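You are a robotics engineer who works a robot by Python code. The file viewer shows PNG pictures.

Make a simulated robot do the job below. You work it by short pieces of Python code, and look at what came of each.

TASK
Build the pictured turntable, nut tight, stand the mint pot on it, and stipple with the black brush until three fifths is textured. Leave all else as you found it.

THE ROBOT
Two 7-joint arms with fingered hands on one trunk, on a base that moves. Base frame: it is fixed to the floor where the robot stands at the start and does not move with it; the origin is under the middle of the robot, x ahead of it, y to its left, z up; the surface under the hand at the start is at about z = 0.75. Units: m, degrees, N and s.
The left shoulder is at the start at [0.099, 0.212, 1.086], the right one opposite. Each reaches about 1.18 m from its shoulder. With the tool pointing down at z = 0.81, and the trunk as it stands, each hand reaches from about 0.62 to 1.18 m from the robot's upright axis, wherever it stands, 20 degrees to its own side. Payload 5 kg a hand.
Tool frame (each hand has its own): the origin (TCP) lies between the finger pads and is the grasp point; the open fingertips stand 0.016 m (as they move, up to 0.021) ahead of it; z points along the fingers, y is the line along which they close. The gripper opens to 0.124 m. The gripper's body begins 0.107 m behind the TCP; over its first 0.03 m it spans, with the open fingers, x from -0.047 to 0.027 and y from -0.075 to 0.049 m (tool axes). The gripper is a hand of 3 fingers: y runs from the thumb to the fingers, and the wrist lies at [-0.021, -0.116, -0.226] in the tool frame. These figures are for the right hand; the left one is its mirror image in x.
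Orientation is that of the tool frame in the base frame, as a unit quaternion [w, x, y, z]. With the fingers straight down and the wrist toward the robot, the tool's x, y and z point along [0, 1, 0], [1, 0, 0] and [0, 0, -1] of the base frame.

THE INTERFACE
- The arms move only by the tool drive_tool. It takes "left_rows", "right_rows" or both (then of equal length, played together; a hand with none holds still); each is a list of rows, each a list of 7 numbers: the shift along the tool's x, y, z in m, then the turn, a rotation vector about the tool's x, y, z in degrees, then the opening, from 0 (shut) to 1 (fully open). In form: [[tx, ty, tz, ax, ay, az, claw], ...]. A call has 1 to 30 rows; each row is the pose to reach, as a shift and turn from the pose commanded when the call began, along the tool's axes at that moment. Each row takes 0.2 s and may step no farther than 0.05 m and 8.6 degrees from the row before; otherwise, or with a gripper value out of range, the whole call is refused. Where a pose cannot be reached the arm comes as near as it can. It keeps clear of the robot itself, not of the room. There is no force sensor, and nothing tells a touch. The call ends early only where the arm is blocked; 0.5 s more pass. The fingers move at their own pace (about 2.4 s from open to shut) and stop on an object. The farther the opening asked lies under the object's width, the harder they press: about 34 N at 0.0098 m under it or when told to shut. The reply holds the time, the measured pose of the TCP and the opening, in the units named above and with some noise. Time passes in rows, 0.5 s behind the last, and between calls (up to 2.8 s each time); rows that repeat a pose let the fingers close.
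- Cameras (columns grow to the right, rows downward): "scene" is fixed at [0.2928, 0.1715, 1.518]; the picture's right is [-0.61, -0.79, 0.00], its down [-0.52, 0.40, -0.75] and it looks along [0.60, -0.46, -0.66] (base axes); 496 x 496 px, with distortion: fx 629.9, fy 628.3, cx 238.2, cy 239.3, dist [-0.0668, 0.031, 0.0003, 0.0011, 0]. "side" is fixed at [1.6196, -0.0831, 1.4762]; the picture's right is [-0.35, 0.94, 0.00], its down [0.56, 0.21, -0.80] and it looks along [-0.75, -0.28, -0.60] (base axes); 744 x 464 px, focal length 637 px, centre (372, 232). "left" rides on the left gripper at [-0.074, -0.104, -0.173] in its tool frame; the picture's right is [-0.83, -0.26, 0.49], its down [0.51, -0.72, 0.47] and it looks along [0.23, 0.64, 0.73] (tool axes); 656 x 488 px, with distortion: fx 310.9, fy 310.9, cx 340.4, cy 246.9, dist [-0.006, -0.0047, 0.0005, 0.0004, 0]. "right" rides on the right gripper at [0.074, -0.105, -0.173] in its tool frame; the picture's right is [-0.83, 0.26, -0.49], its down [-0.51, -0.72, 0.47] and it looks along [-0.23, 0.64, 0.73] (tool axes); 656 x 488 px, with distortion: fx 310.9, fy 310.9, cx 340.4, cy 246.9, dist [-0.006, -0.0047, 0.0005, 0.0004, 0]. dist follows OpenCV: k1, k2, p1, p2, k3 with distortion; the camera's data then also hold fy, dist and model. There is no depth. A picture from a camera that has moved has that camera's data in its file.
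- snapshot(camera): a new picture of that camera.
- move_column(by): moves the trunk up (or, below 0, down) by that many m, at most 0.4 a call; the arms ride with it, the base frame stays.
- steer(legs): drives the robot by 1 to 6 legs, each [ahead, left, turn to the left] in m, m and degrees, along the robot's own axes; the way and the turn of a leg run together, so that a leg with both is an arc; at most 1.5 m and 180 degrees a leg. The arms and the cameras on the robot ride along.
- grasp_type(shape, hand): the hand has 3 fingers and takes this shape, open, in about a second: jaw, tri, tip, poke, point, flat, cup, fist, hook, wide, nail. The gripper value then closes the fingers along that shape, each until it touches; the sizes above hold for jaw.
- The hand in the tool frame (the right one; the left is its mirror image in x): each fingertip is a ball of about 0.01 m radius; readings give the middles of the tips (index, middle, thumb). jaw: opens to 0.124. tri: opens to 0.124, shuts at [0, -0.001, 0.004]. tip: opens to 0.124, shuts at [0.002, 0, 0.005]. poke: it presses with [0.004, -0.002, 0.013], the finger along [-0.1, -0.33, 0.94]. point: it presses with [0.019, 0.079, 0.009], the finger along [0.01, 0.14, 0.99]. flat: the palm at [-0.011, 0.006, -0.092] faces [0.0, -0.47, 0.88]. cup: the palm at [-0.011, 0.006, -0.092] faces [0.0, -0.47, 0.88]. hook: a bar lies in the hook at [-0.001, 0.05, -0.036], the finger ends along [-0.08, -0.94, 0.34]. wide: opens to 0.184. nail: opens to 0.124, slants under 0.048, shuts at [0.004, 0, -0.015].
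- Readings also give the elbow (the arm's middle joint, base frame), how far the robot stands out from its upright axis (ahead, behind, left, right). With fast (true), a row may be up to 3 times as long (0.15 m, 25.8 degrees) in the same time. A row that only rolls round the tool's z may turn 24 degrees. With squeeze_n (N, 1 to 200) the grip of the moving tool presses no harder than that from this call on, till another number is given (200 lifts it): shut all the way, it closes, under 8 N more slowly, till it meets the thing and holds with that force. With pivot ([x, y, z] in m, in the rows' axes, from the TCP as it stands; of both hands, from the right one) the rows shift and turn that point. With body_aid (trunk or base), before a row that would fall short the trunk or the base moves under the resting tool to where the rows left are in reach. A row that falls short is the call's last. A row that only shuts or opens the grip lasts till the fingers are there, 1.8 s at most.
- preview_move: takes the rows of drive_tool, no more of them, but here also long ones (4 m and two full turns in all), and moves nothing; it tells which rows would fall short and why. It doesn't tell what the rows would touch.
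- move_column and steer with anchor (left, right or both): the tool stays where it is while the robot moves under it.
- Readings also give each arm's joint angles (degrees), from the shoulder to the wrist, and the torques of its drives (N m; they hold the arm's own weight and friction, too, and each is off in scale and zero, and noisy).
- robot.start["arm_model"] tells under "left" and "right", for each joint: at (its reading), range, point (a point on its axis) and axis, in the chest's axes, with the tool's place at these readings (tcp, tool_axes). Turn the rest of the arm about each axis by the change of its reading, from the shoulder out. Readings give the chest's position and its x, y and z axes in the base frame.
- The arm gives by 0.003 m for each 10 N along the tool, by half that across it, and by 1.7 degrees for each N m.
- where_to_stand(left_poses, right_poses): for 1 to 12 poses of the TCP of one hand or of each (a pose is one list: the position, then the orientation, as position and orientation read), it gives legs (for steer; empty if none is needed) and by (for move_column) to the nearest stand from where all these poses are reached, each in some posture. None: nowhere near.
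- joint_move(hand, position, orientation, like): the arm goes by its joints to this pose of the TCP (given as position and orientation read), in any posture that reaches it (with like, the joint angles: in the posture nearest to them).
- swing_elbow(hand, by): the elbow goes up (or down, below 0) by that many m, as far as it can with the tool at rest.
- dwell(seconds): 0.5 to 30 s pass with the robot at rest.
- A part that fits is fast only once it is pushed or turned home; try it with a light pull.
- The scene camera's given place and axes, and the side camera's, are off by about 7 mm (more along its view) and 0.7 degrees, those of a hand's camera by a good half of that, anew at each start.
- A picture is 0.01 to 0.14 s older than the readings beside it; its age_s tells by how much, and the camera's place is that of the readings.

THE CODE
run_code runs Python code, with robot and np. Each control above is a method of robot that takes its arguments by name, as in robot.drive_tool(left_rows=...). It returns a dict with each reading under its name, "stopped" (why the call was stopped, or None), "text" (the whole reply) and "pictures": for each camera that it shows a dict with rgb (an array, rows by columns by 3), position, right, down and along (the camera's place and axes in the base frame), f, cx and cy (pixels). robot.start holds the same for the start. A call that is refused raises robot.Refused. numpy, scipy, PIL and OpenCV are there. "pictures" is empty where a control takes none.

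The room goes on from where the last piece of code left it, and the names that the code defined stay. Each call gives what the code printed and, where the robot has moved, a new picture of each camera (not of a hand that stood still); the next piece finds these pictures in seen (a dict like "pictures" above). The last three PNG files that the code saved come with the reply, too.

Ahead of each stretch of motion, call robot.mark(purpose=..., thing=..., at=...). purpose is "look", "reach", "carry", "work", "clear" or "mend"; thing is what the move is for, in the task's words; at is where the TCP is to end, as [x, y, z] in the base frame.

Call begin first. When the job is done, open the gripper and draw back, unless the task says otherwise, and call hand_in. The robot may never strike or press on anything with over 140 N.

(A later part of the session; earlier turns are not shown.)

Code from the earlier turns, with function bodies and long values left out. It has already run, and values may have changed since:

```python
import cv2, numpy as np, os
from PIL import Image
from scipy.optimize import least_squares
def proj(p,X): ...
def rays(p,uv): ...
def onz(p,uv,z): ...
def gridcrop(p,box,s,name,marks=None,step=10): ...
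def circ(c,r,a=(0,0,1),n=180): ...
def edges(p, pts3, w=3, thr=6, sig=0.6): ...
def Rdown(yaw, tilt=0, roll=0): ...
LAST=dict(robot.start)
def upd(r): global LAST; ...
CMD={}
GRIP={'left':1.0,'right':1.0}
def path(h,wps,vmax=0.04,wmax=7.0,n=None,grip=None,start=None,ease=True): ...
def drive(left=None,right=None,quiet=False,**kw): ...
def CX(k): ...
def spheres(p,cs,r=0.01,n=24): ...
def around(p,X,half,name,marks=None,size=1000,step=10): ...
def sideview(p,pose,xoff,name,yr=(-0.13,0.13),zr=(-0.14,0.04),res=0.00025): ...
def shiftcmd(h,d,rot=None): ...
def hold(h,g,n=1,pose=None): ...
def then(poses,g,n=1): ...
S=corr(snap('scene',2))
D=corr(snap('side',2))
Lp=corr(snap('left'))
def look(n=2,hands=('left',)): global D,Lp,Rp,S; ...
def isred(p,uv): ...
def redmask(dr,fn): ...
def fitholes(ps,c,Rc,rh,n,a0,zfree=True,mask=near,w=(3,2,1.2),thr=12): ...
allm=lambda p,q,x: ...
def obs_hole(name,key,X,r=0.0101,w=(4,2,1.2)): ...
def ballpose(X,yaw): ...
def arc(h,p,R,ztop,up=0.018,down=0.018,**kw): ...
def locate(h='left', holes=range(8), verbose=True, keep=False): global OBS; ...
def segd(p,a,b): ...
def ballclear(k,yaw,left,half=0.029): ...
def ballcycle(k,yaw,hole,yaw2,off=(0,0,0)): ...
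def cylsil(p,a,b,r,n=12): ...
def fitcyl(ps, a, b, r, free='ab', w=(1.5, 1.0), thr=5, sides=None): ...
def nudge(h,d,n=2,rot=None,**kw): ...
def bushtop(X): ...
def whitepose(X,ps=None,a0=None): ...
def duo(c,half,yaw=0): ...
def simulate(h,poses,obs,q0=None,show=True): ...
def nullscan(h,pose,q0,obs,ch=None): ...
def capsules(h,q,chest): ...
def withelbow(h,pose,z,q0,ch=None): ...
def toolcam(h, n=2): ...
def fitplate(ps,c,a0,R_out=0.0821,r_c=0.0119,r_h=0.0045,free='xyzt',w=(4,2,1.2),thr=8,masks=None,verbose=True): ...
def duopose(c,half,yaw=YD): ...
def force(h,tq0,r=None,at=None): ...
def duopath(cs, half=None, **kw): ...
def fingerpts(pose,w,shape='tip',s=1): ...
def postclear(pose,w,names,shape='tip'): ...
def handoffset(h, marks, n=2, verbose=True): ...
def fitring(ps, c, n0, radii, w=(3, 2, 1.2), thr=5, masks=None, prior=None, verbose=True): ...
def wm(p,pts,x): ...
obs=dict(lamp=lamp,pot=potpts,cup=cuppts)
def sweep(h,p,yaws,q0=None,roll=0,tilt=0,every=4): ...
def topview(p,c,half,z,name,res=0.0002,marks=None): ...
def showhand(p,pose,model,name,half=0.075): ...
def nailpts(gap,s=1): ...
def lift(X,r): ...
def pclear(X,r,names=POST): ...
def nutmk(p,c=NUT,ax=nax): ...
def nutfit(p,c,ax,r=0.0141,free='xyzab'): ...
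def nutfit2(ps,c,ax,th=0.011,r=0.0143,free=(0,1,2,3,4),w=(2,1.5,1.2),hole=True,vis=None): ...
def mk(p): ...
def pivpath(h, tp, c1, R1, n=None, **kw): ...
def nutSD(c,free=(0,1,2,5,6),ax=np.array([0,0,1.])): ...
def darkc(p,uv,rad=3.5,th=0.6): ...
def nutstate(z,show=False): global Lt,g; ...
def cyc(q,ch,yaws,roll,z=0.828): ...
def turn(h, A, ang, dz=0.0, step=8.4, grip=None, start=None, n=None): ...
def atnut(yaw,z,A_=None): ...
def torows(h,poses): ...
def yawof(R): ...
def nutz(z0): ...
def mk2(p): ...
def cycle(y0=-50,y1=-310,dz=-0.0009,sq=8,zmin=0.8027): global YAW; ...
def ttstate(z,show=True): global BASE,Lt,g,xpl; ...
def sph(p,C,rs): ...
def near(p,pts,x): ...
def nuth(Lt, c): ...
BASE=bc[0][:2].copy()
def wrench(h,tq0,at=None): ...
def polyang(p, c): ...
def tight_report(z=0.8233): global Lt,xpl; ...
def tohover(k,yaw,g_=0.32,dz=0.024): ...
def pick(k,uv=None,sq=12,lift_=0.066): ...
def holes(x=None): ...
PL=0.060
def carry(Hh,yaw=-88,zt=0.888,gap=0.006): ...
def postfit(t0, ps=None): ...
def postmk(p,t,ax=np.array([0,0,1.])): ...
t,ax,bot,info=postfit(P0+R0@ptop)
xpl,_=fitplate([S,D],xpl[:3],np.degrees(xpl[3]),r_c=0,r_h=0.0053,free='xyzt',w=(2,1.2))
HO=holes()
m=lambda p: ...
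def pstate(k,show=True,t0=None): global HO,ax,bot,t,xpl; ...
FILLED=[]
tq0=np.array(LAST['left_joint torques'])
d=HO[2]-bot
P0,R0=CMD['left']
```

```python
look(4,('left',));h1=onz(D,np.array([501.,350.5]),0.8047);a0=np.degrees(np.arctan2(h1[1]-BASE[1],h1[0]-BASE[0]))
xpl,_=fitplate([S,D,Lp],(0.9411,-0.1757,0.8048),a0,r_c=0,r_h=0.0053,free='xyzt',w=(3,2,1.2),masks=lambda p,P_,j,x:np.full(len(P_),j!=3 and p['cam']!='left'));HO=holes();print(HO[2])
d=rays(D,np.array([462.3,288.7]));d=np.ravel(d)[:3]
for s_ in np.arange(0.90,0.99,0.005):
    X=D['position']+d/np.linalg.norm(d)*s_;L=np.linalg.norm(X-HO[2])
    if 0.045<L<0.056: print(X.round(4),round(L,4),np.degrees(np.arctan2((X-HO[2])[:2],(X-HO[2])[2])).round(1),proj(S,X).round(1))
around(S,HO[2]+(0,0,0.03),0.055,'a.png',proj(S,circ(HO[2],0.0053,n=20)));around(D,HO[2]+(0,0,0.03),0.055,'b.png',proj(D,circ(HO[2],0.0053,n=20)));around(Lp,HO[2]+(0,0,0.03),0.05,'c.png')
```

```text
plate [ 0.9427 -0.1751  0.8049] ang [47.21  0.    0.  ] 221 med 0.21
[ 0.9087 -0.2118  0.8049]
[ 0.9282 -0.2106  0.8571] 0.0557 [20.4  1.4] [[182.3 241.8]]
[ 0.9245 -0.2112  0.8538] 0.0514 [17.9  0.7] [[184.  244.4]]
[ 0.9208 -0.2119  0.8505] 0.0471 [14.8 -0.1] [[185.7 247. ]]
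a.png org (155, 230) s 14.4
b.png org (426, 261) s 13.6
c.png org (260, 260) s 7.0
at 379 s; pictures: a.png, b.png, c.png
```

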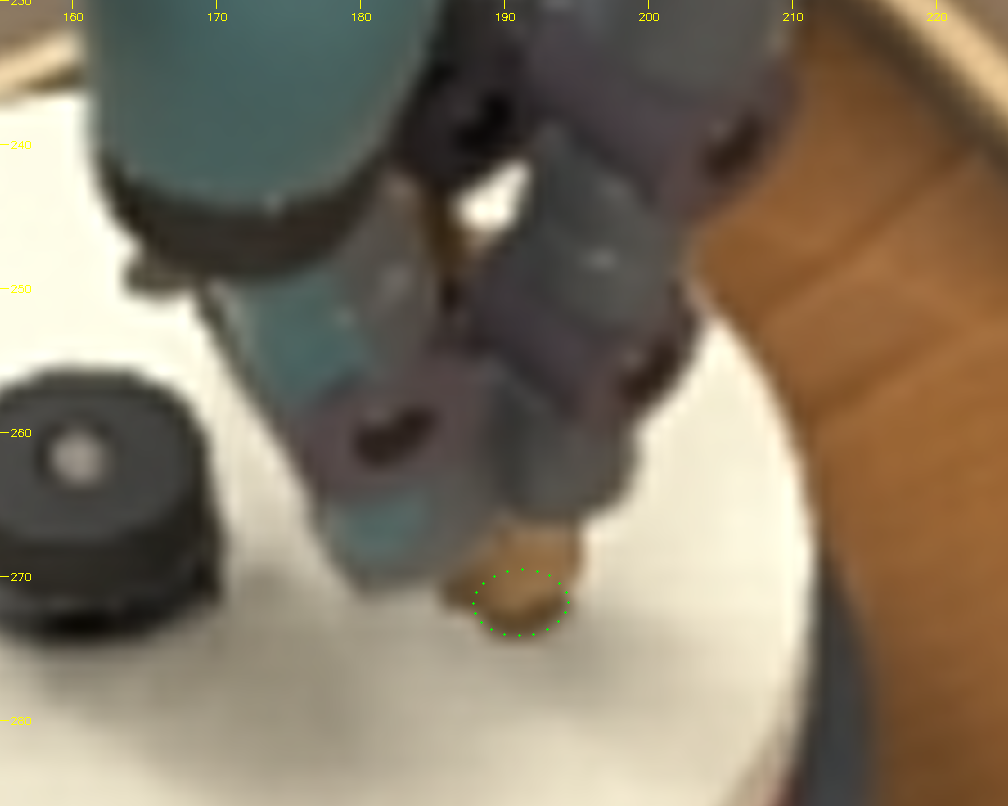

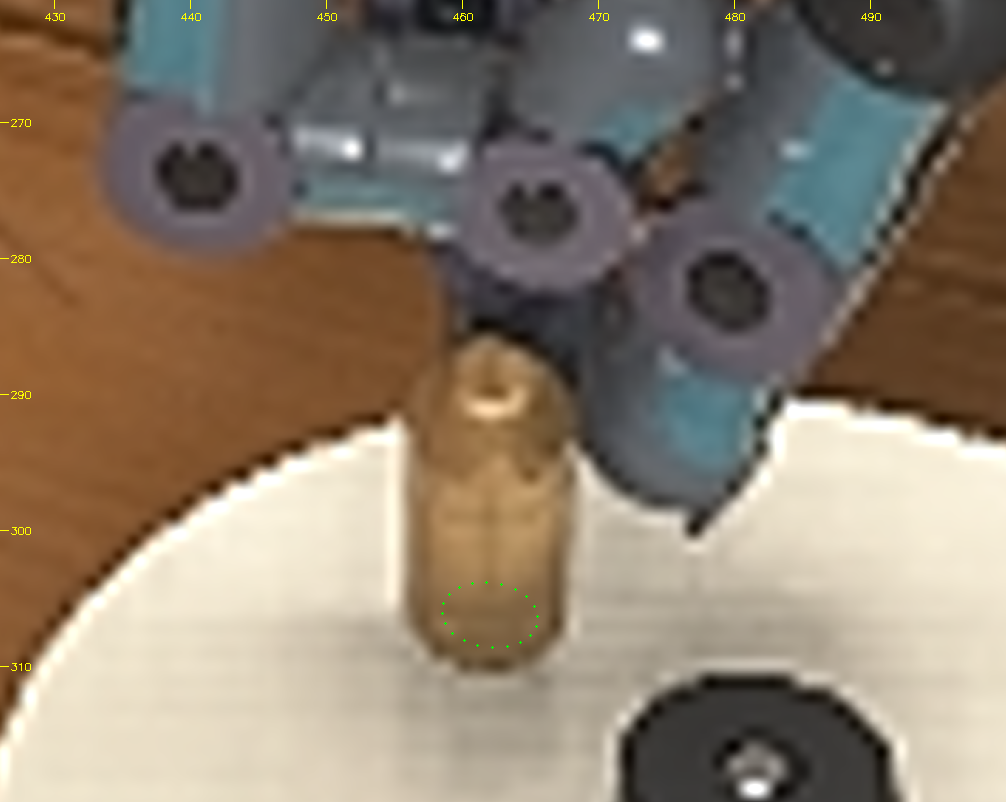

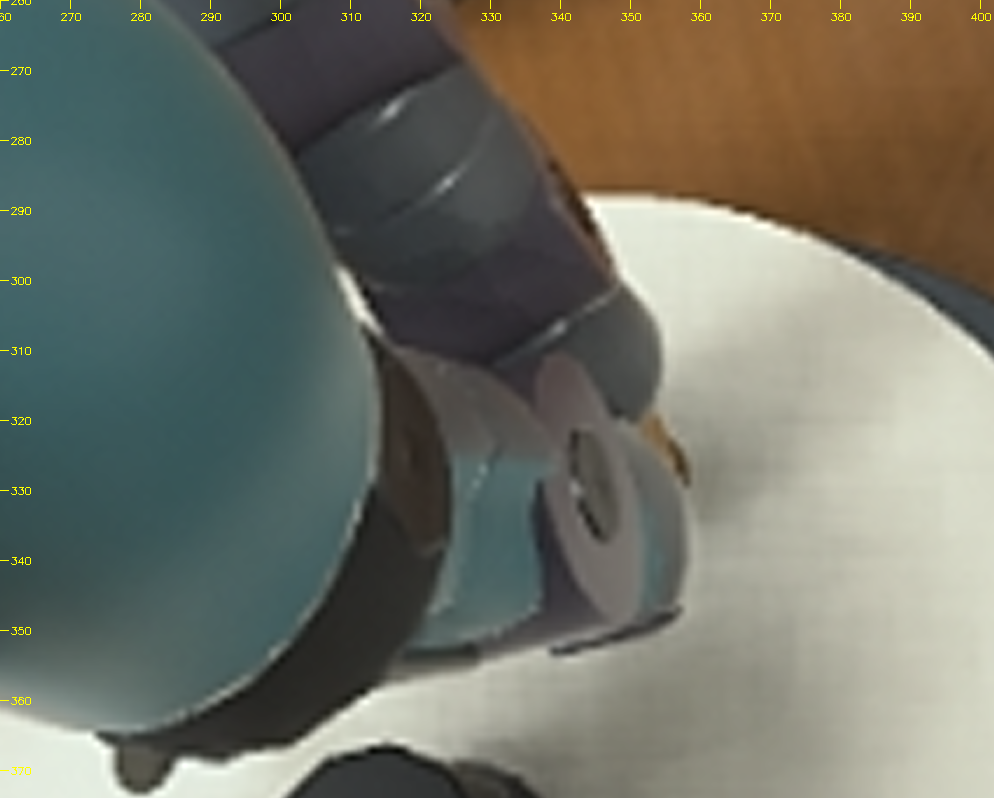

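```python
P0,R0=CMD['left']
robot.mark(purpose="mend",thing="wooden post",at=[float(HO[2][0]),float(HO[2][1]),0.84])
go=path('left',[(P0+(-0.013,-0.003,0.001),R0)],n=5)
go+=path('left',[(P0+(-0.013,-0.003,0.016),R0),((HO[2][0]-0.001,HO[2][1]+0.001,0.882),R0)],start=go[-1][:2],grip=0.4,n=6)
drive(left=go,squeeze_n=8)
r=upd(robot.grasp_type(shape='tri',hand='left'));GRIP['left']=1.0
pstate(2,t0=np.r_[HO[2][:2],0.8525])
```

```text
left: cmd [ 0.9077 -0.2108  0.882 ] meas-cmd mm [-2.3 -0.3  0.4] rot [-0.1 -0.2 -0.1] w 0.0495 elbow [1.25 0.14 0.93]
top [ 0.9141 -0.2129  0.8461] tilt [ 5.  -1.1] bot-hole mm [  0.1   0.1 -18.5] (109, 0.24) plate [ 0.9427 -0.1751  0.8049] 47.3
a.png org (161, 242) s 17.9
b.png org (431, 278) s 16.7
at 383 s; pictures: scene, left, side, a.png, b.png
```

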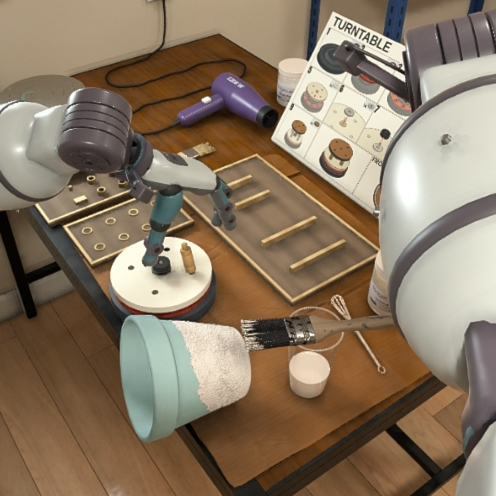

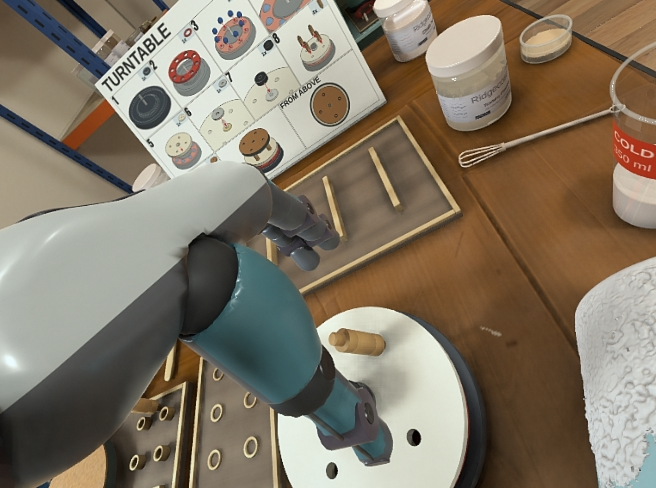

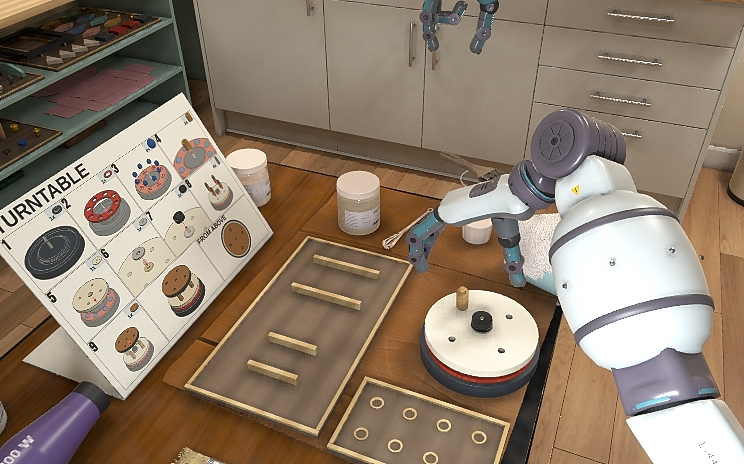

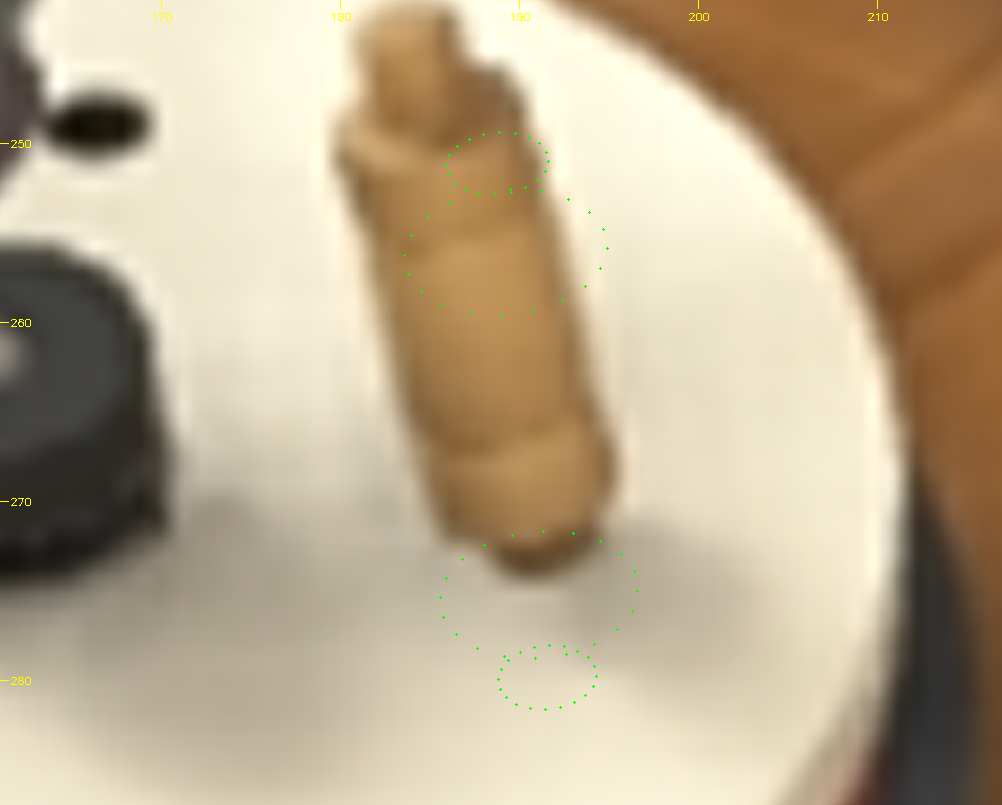

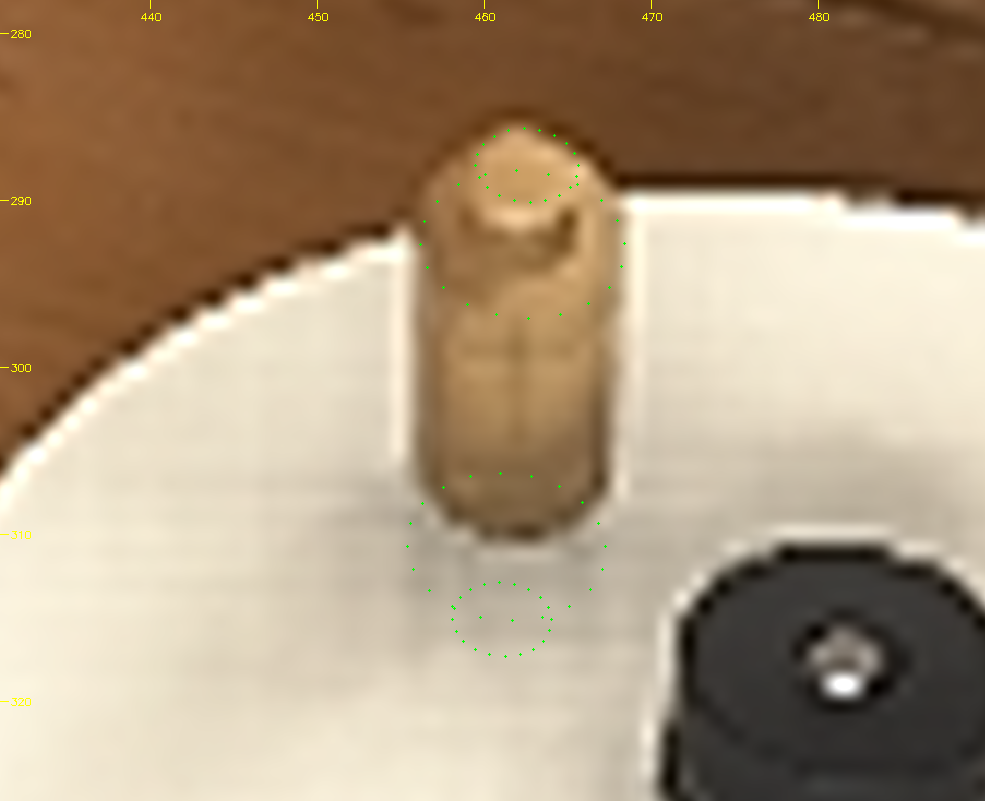

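```python
PIN=0.012
def postfit(t0,ps=None,ax0=(0,0),bottom=True,lo=0.031):
    ps=ps or [S,D];x=np.r_[t0,ax0].astype(float)
    def geo(x):
        ax=np.array([x[3],x[4],1]);ax/=np.linalg.norm(ax);return x[:3],ax
    def curves(x,p):
        t,ax=geo(x);L=list(cylsil(p,t-ax*lo,t-ax*0.047,0.0086));v=p['position']-t;v-=ax*(v@ax);v/=np.linalg.norm(v)
        e1=np.cross(ax,v);th=np.linspace(-1.3,1.3,24)[:,None]
        L.append(t-ax*(PL-0.0005)+0.0045*(np.cos(th)*v+np.sin(th)*e1) if bottom else t-ax*(PL-PIN)+0.0088*(np.cos(th)*v+np.sin(th)*e1))
        L.append(t+0.0043*(np.cos(th*1.3)*-v+np.sin(th*1.3)*e1))
        return L
    for ww in(2.0,1.4,1.0):
        E=[[edges(p,c,ww,5) for c in curves(x,p)] for p in ps]
        f=lambda y:np.concatenate([((proj(p,c)-e)*n).sum(1)[ok] for p,Ep in zip(ps,E) for c,(e,n,ok) in zip(curves(y,p),Ep)])
        s=least_squares(f,x,loss='cauchy',f_scale=0.3,x_scale=[1e-3]*3+[0.02]*2);x=s.x
    t,ax=geo(x);return t,ax,t-ax*PL,(len(s.fun),round(float(np.median(np.abs(s.fun))),2))
def postmk(p,t,ax=np.array([0,0,1.])): return np.vstack([proj(p,circ(t-ax*d,r,ax,n=20)) for d,r in((0,0.0043),(PIN,0.005),(PIN,0.009),(PL-PIN,0.009),(PL,0.0045))])
look(4,('left',));Lt=toolcam('left',3)
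t,ax,bot,info=postfit(np.array([0.9245,-0.2112,0.8538]),ax0=(0.32,0.01),bottom=False,lo=0.014);print(t,ax,bot,info)
tl,axl,_,info=postfit(t+(0.002,0,0),[Lt],ax0=ax[:2]/ax[2],bottom=False,lo=0.014);print(tl,axl,info)
around(S,t-ax*0.025,0.045,'a.png',postmk(S,t,ax));around(D,t-ax*0.025,0.045,'b.png',postmk(D,t,ax));around(Lt,t-ax*0.025,0.04,'c.png',postmk(Lt,t,ax))
```

```text
[ 0.925  -0.2112  0.8548] [0.2852 0.013  0.9584] [ 0.9079 -0.212   0.7973] (136, 0.14)
[ 0.9218 -0.2079  0.8634] [0.297  0.0234 0.9546] (68, 0.14)
a.png org (159, 234) s 17.8
b.png org (431, 273) s 16.5
c.png org (306, 302) s 10.0
at 383 s; pictures: a.png, b.png, c.png
```

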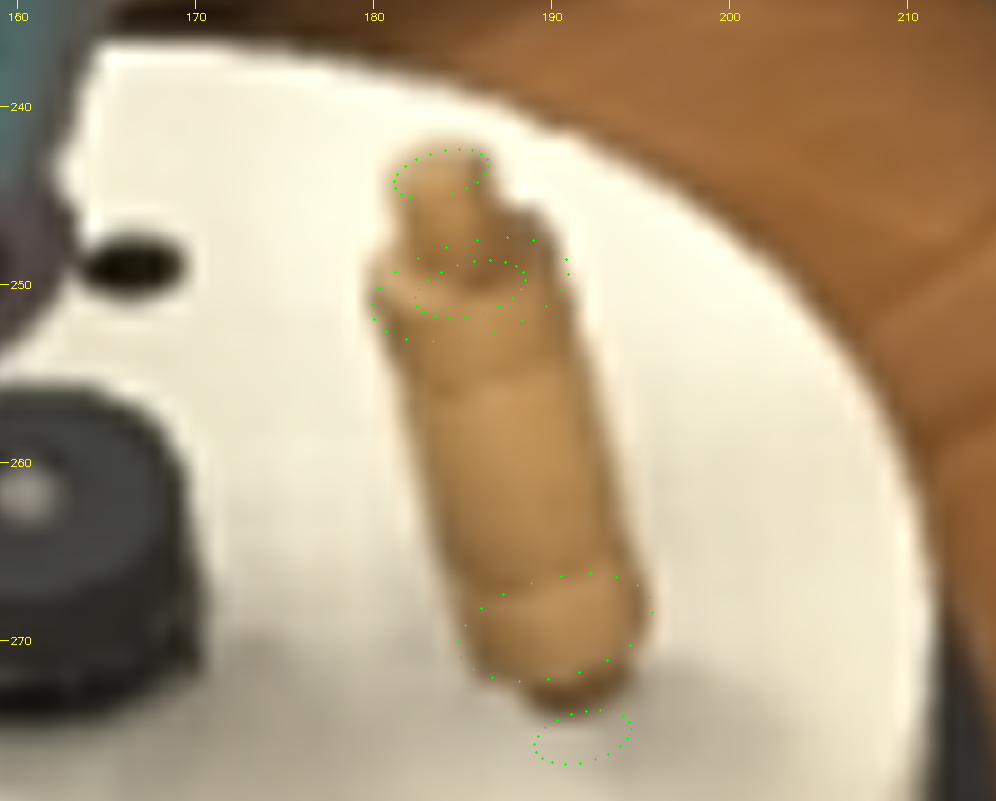

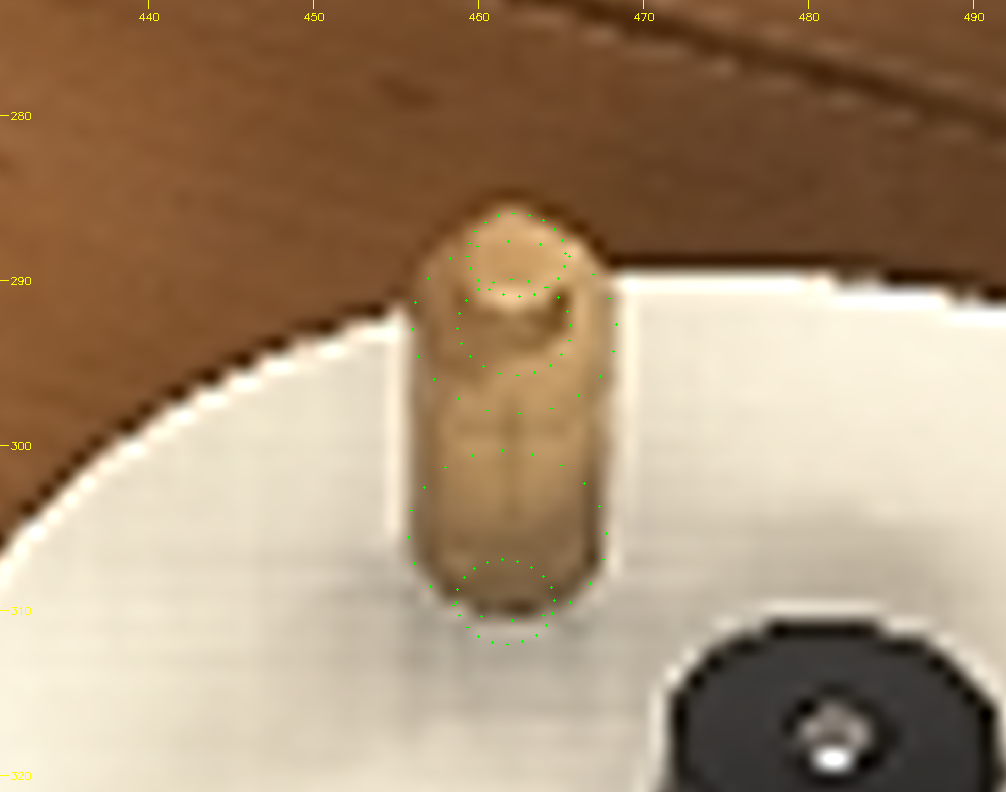

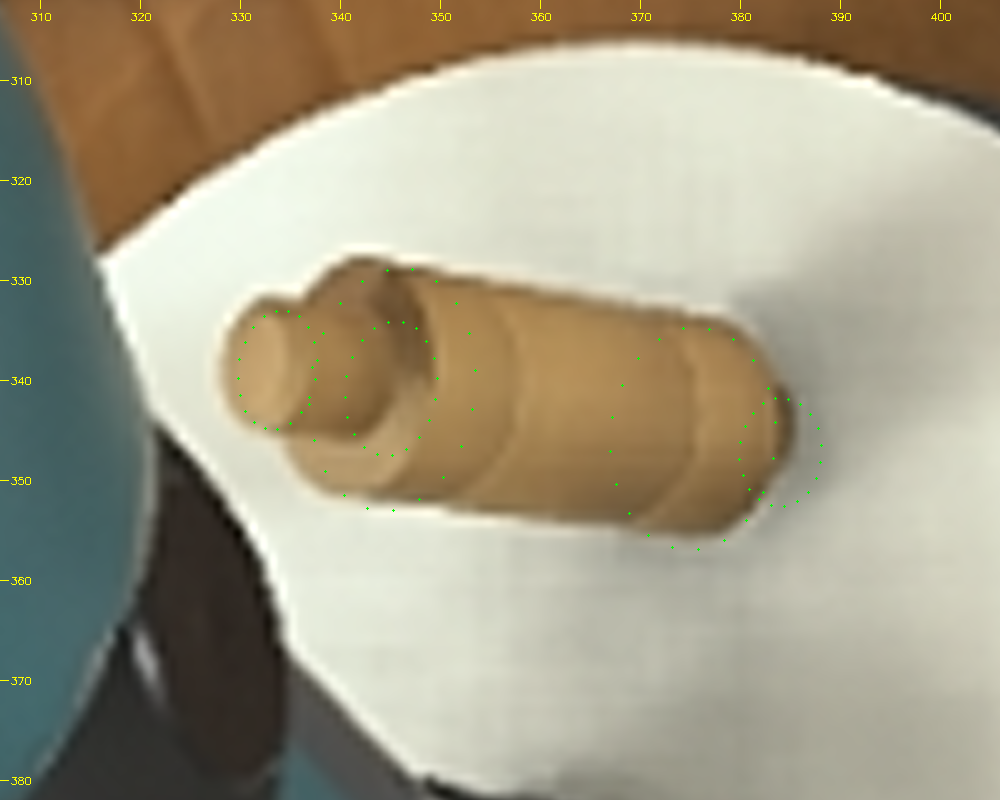

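```python
PIN=0.010;PL=0.0585
gp=np.array([0.0,0.0025,0.004]);Rg=Rdown(-88,0,-16.5);print(Rg[:,2],ax)
c=t-ax*0.017+(0.001,-0.0004,0);Pg=c-Rg@gp
go=path('left',[(Pg+ax*0.026,Rg)],n=8,grip=0.27)+path('left',[(Pg,Rg)],n=5,start=(Pg+ax*0.026,Rg),grip=0.27)
simulate('left',go,obs)
drive(left=go);Lt=toolcam('left',2);La=Lt
drive(left=hold('left',0.0,1),squeeze_n=10);print(LAST['left_fingertips'])
Lt=toolcam('left',2);look(2,())
Image.fromarray(np.hstack([gridcrop(p,(295,275,385,360),5.5,'x.png') for p in(La,Lt)])).save('c.png');around(D,t-ax*0.02,0.05,'b.png',postmk(D,t,ax))
```

```text
[-0.2838 -0.0099 -0.9588] [0.2852 0.013  0.9584]
left q [ 43.  34. -34. 119.  24. -77.  53.] err 0.0001 elbow [1.29 0.21 0.91] xmax 1.30 {'lamp': 0.28, 'pot': 0.109, 'cup': 0.181}
left: cmd [ 0.9222 -0.2093  0.8423] meas-cmd mm [-0.4 -1.1 -0.4] rot [-0.4 -0.2  0.1] w 0.0337 elbow [1.29 0.21 0.91]
left: cmd [ 0.9222 -0.2093  0.8423] meas-cmd mm [-0.6 -1.2 -0.3] rot [-0.4 -0.2  0.1] w 0.0091 elbow [1.29 0.21 0.91]
[[-0.0131, 0.0141, 0.0053], [0.0123, 0.0116, 0.0053], [0.0003, -0.0171, 0.0038]]
b.png org (428, 268) s 14.8
at 387 s; pictures: scene, left, side, x.png, c.png, b.png
```

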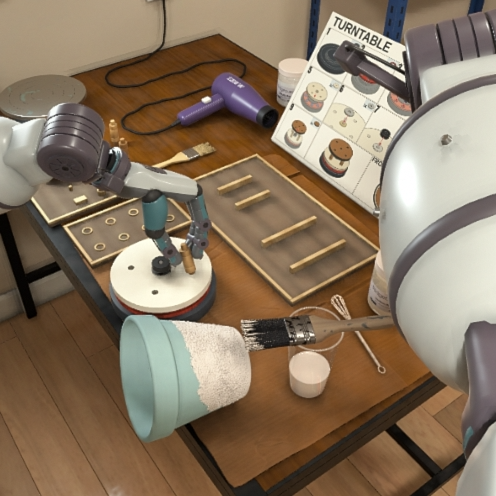

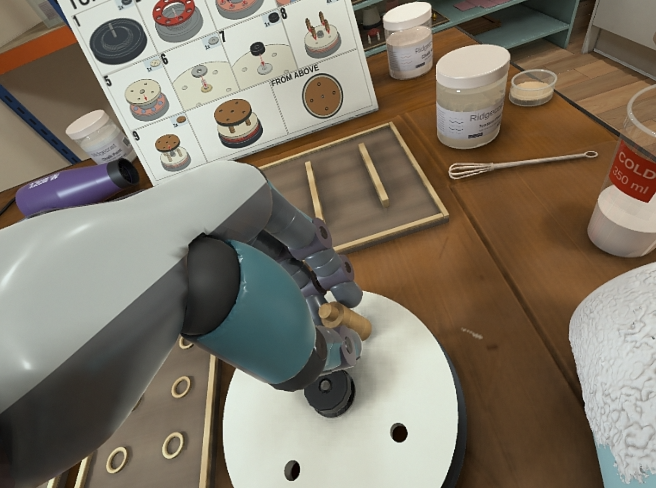

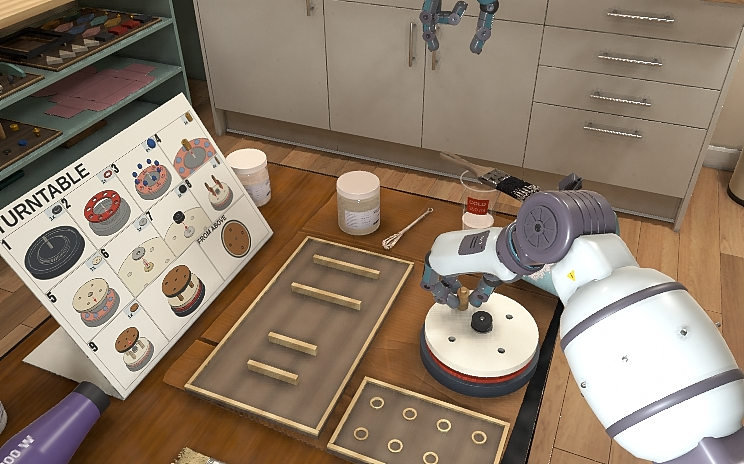

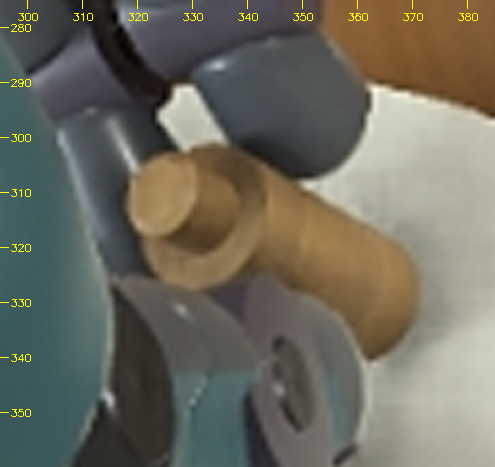

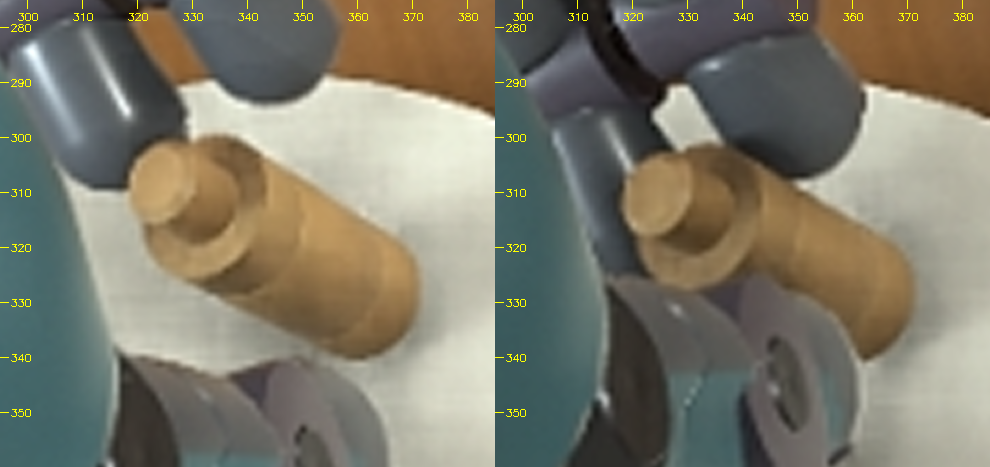

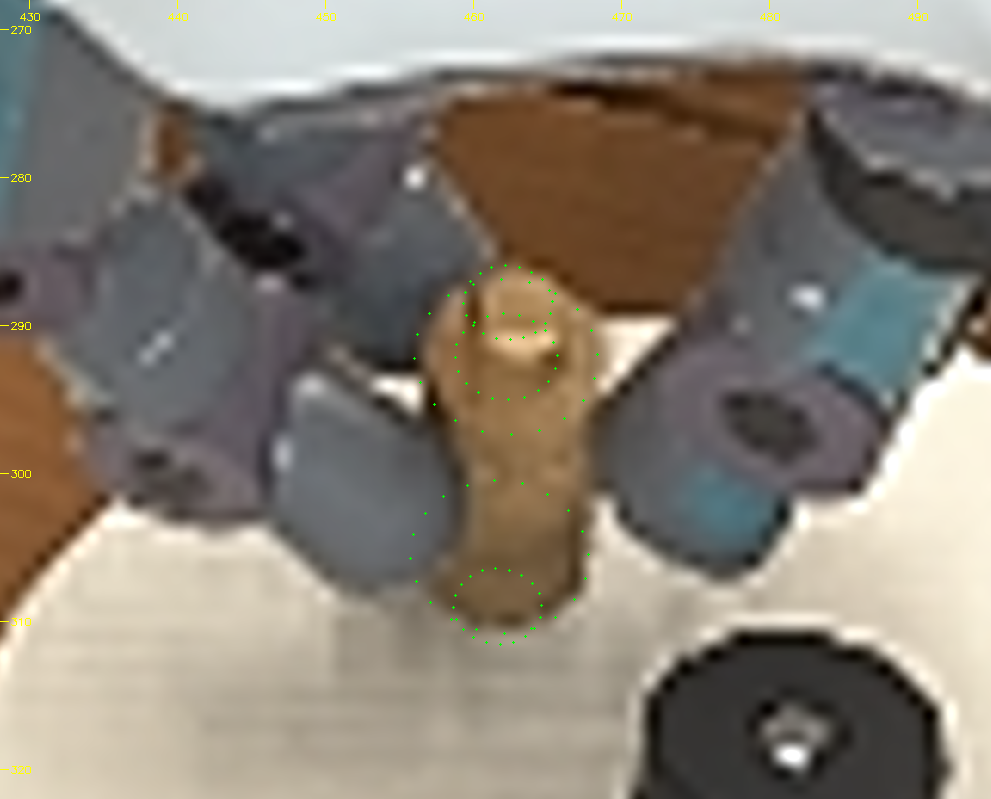

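```python
P0,R0=CMD['left'];pb=np.array([0.0,0.001,0.004-0.017+PL]);ptop=np.array([0.0,0.001,-0.013])
g1=path('left',[(P0+ax*0.014,R0)],n=4)
g2=pivpath('left',pb,HO[2]+(0.001,0,0.005),Rdown(-88),start=g1[-1][:2])
drive(left=g1+g2)
def pstate(k,show=True,t0=None,bottom=False):
    global t,ax,bot,xpl,HO
    look(3,());P0,R0=CMD['left']
    if t0 is None: t0=P0+R0@ptop
    t,ax,bot,info=postfit(np.array(t0,float),bottom=bottom)
    xpl,_=fitplate([S,D],xpl[:3],np.degrees(xpl[3]),r_c=0,r_h=0.0053,free='xyzt',w=(3,2,1.2),verbose=False,masks=lambda p,P_,j,x:np.full(len(P_),j==0 or (j-1) not in FILLED+[k]))
    HO=holes();print('top',t.round(4),'tilt',np.degrees(ax[:2]).round(1),'bot-hole mm',((bot-HO[k])*1e3).round(1),info,'plate',xpl[:3].round(4),round(np.degrees(xpl[3]),1))
    m=lambda p:np.vstack([postmk(p,t,ax),proj(p,circ(HO[k],0.0053,n=20))])
    if show: around(S,t-(0,0,0.03),0.045,'a.png',m(S));around(D,t-(0,0,0.03),0.045,'b.png',m(D))
pstate(2,bottom=True)
```

```text
left: cmd [ 0.9097 -0.2108  0.8554] meas-cmd mm [-0.6 -0.4  1.1] rot [-0.1 -0.3  0.3] w 0.0079 elbow [1.26 0.15 0.92]
top [ 0.9074 -0.2135  0.8689] tilt [-1.5 -1.9] bot-hole mm [-0.   0.5  5.5] (108, 0.2) plate [ 0.9428 -0.1752  0.8049] 47.4
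a.png org (163, 233) s 17.6
b.png org (432, 264) s 16.6
at 389 s; pictures: scene, left, side, a.png, b.png
```

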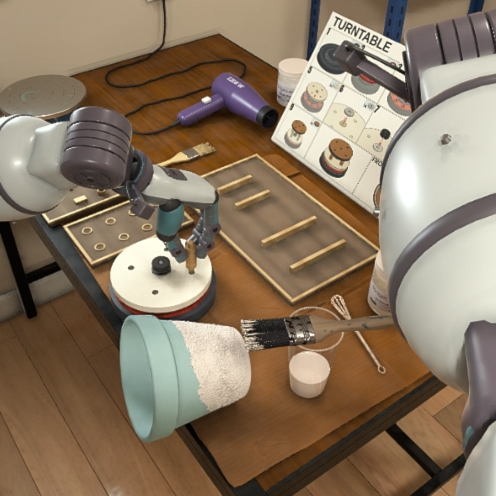

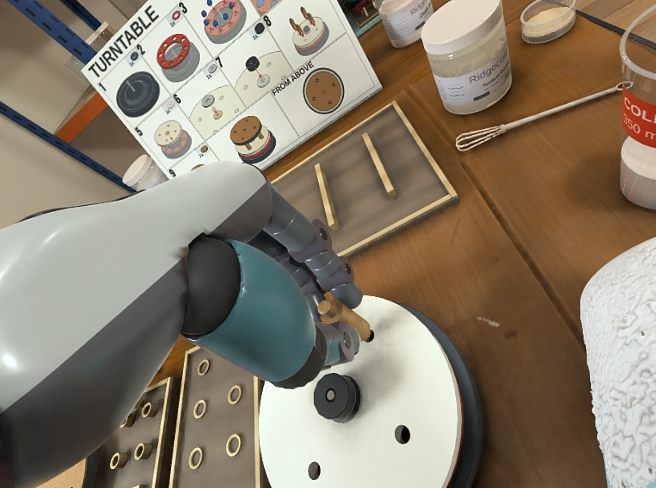

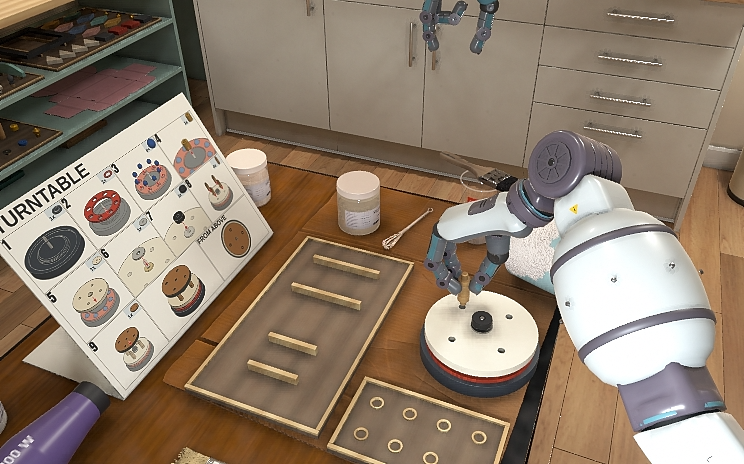

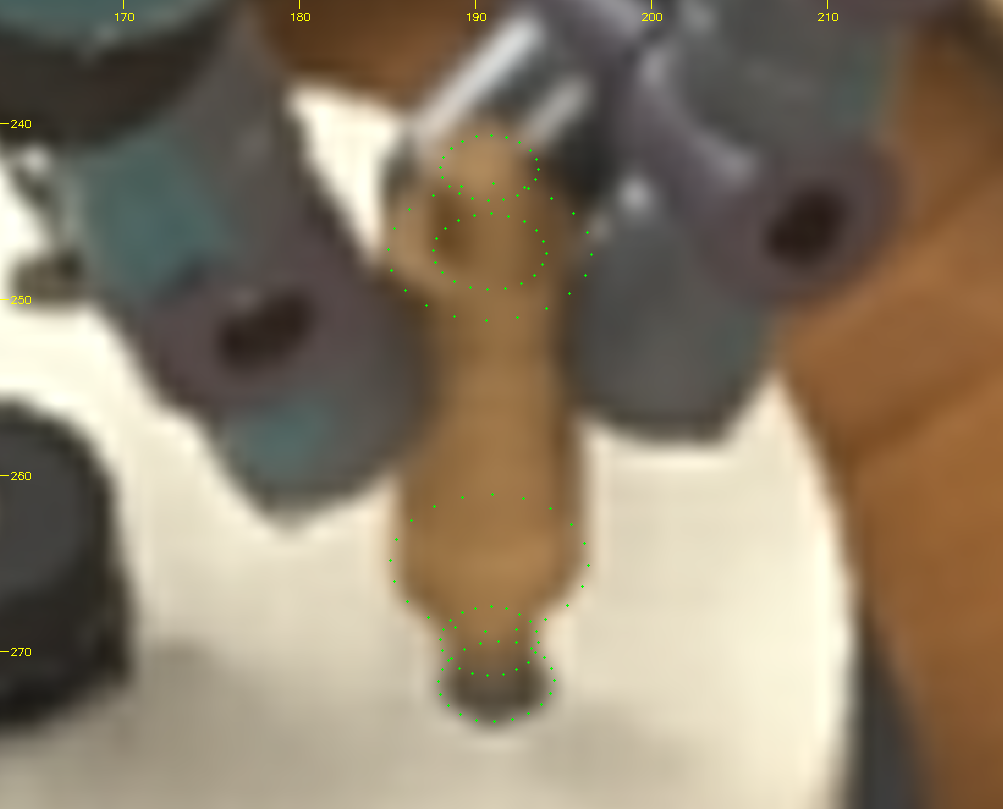

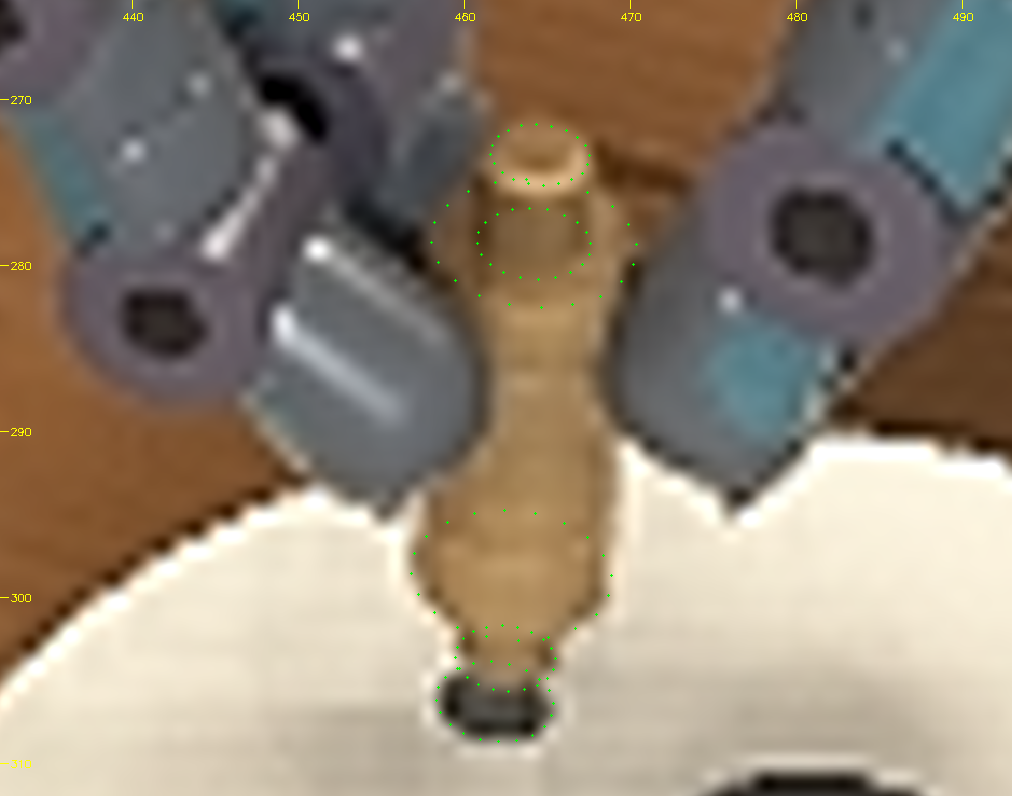

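```python
tq0=np.array(LAST['left_joint torques']);P0,R0=CMD['left'];d=HO[2]-bot
drive(left=path('left',[(P0+(d[0],d[1],-0.006),R0),(P0+(0.0008,0.0006,-0.019),R0)],n=6));print(force('left',tq0),LAST['left_fingertips'])
pstate(2,False,t0=np.r_[HO[2][:2],0.853])
P0,R0=CMD['left'];Pp=np.array([P0[0],P0[1]+0.0012,0.8575])
robot.mark(purpose="work",thing="wooden post",at=list(map(float,Pp-(0,0,0.003))))
drive(left=[(P0+(0,0,0.003),R0,0.0),(P0+(0,0,0.003),R0,0.22)]+path('left',[(Pp,R0)],n=3,start=(P0+(0,0,0.003),R0),grip=0.22))
pstate(2,t0=np.r_[HO[2][:2],0.853]);Lt=toolcam('left',2);around(Lt,t,0.03,'c.png',postmk(Lt,t,ax))
```

```text
left: cmd [ 0.9105 -0.2102  0.8364] meas-cmd mm [-1.2 -0.4  2.9] rot [-0.3 -0.1  0.3] w 0.0082 elbow [1.26 0.16 0.92]
[-0.2954  0.277  -6.3112] [[-0.0124, 0.0137, 0.0043], [0.0121, 0.0119, 0.0041], [-0.0006, -0.0142, 0.0036]]
top [ 0.9073 -0.2137  0.8529] tilt [-2.4 -1. ] bot-hole mm [  0.9  -0.  -10.4] (128, 0.17) plate [ 0.9424 -0.1755  0.8048] 48.0
left: cmd [ 0.9105 -0.209   0.8575] meas-cmd mm [-1.7 -1.1 -0.3] rot [ 0.  -0.2  0.3] w 0.0265 elbow [1.26 0.15 0.92]
top [ 0.9077 -0.2125  0.8532] tilt [-1.8  0. ] bot-hole mm [  0.9  -0.2 -10.1] (143, 0.19) plate [ 0.9422 -0.1754  0.8048] 47.7
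a.png org (163, 241) s 17.8
b.png org (432, 272) s 16.7
c.png org (295, 278) s 11.4
at 393 s; pictures: scene, left, side, a.png, b.png, c.png
```

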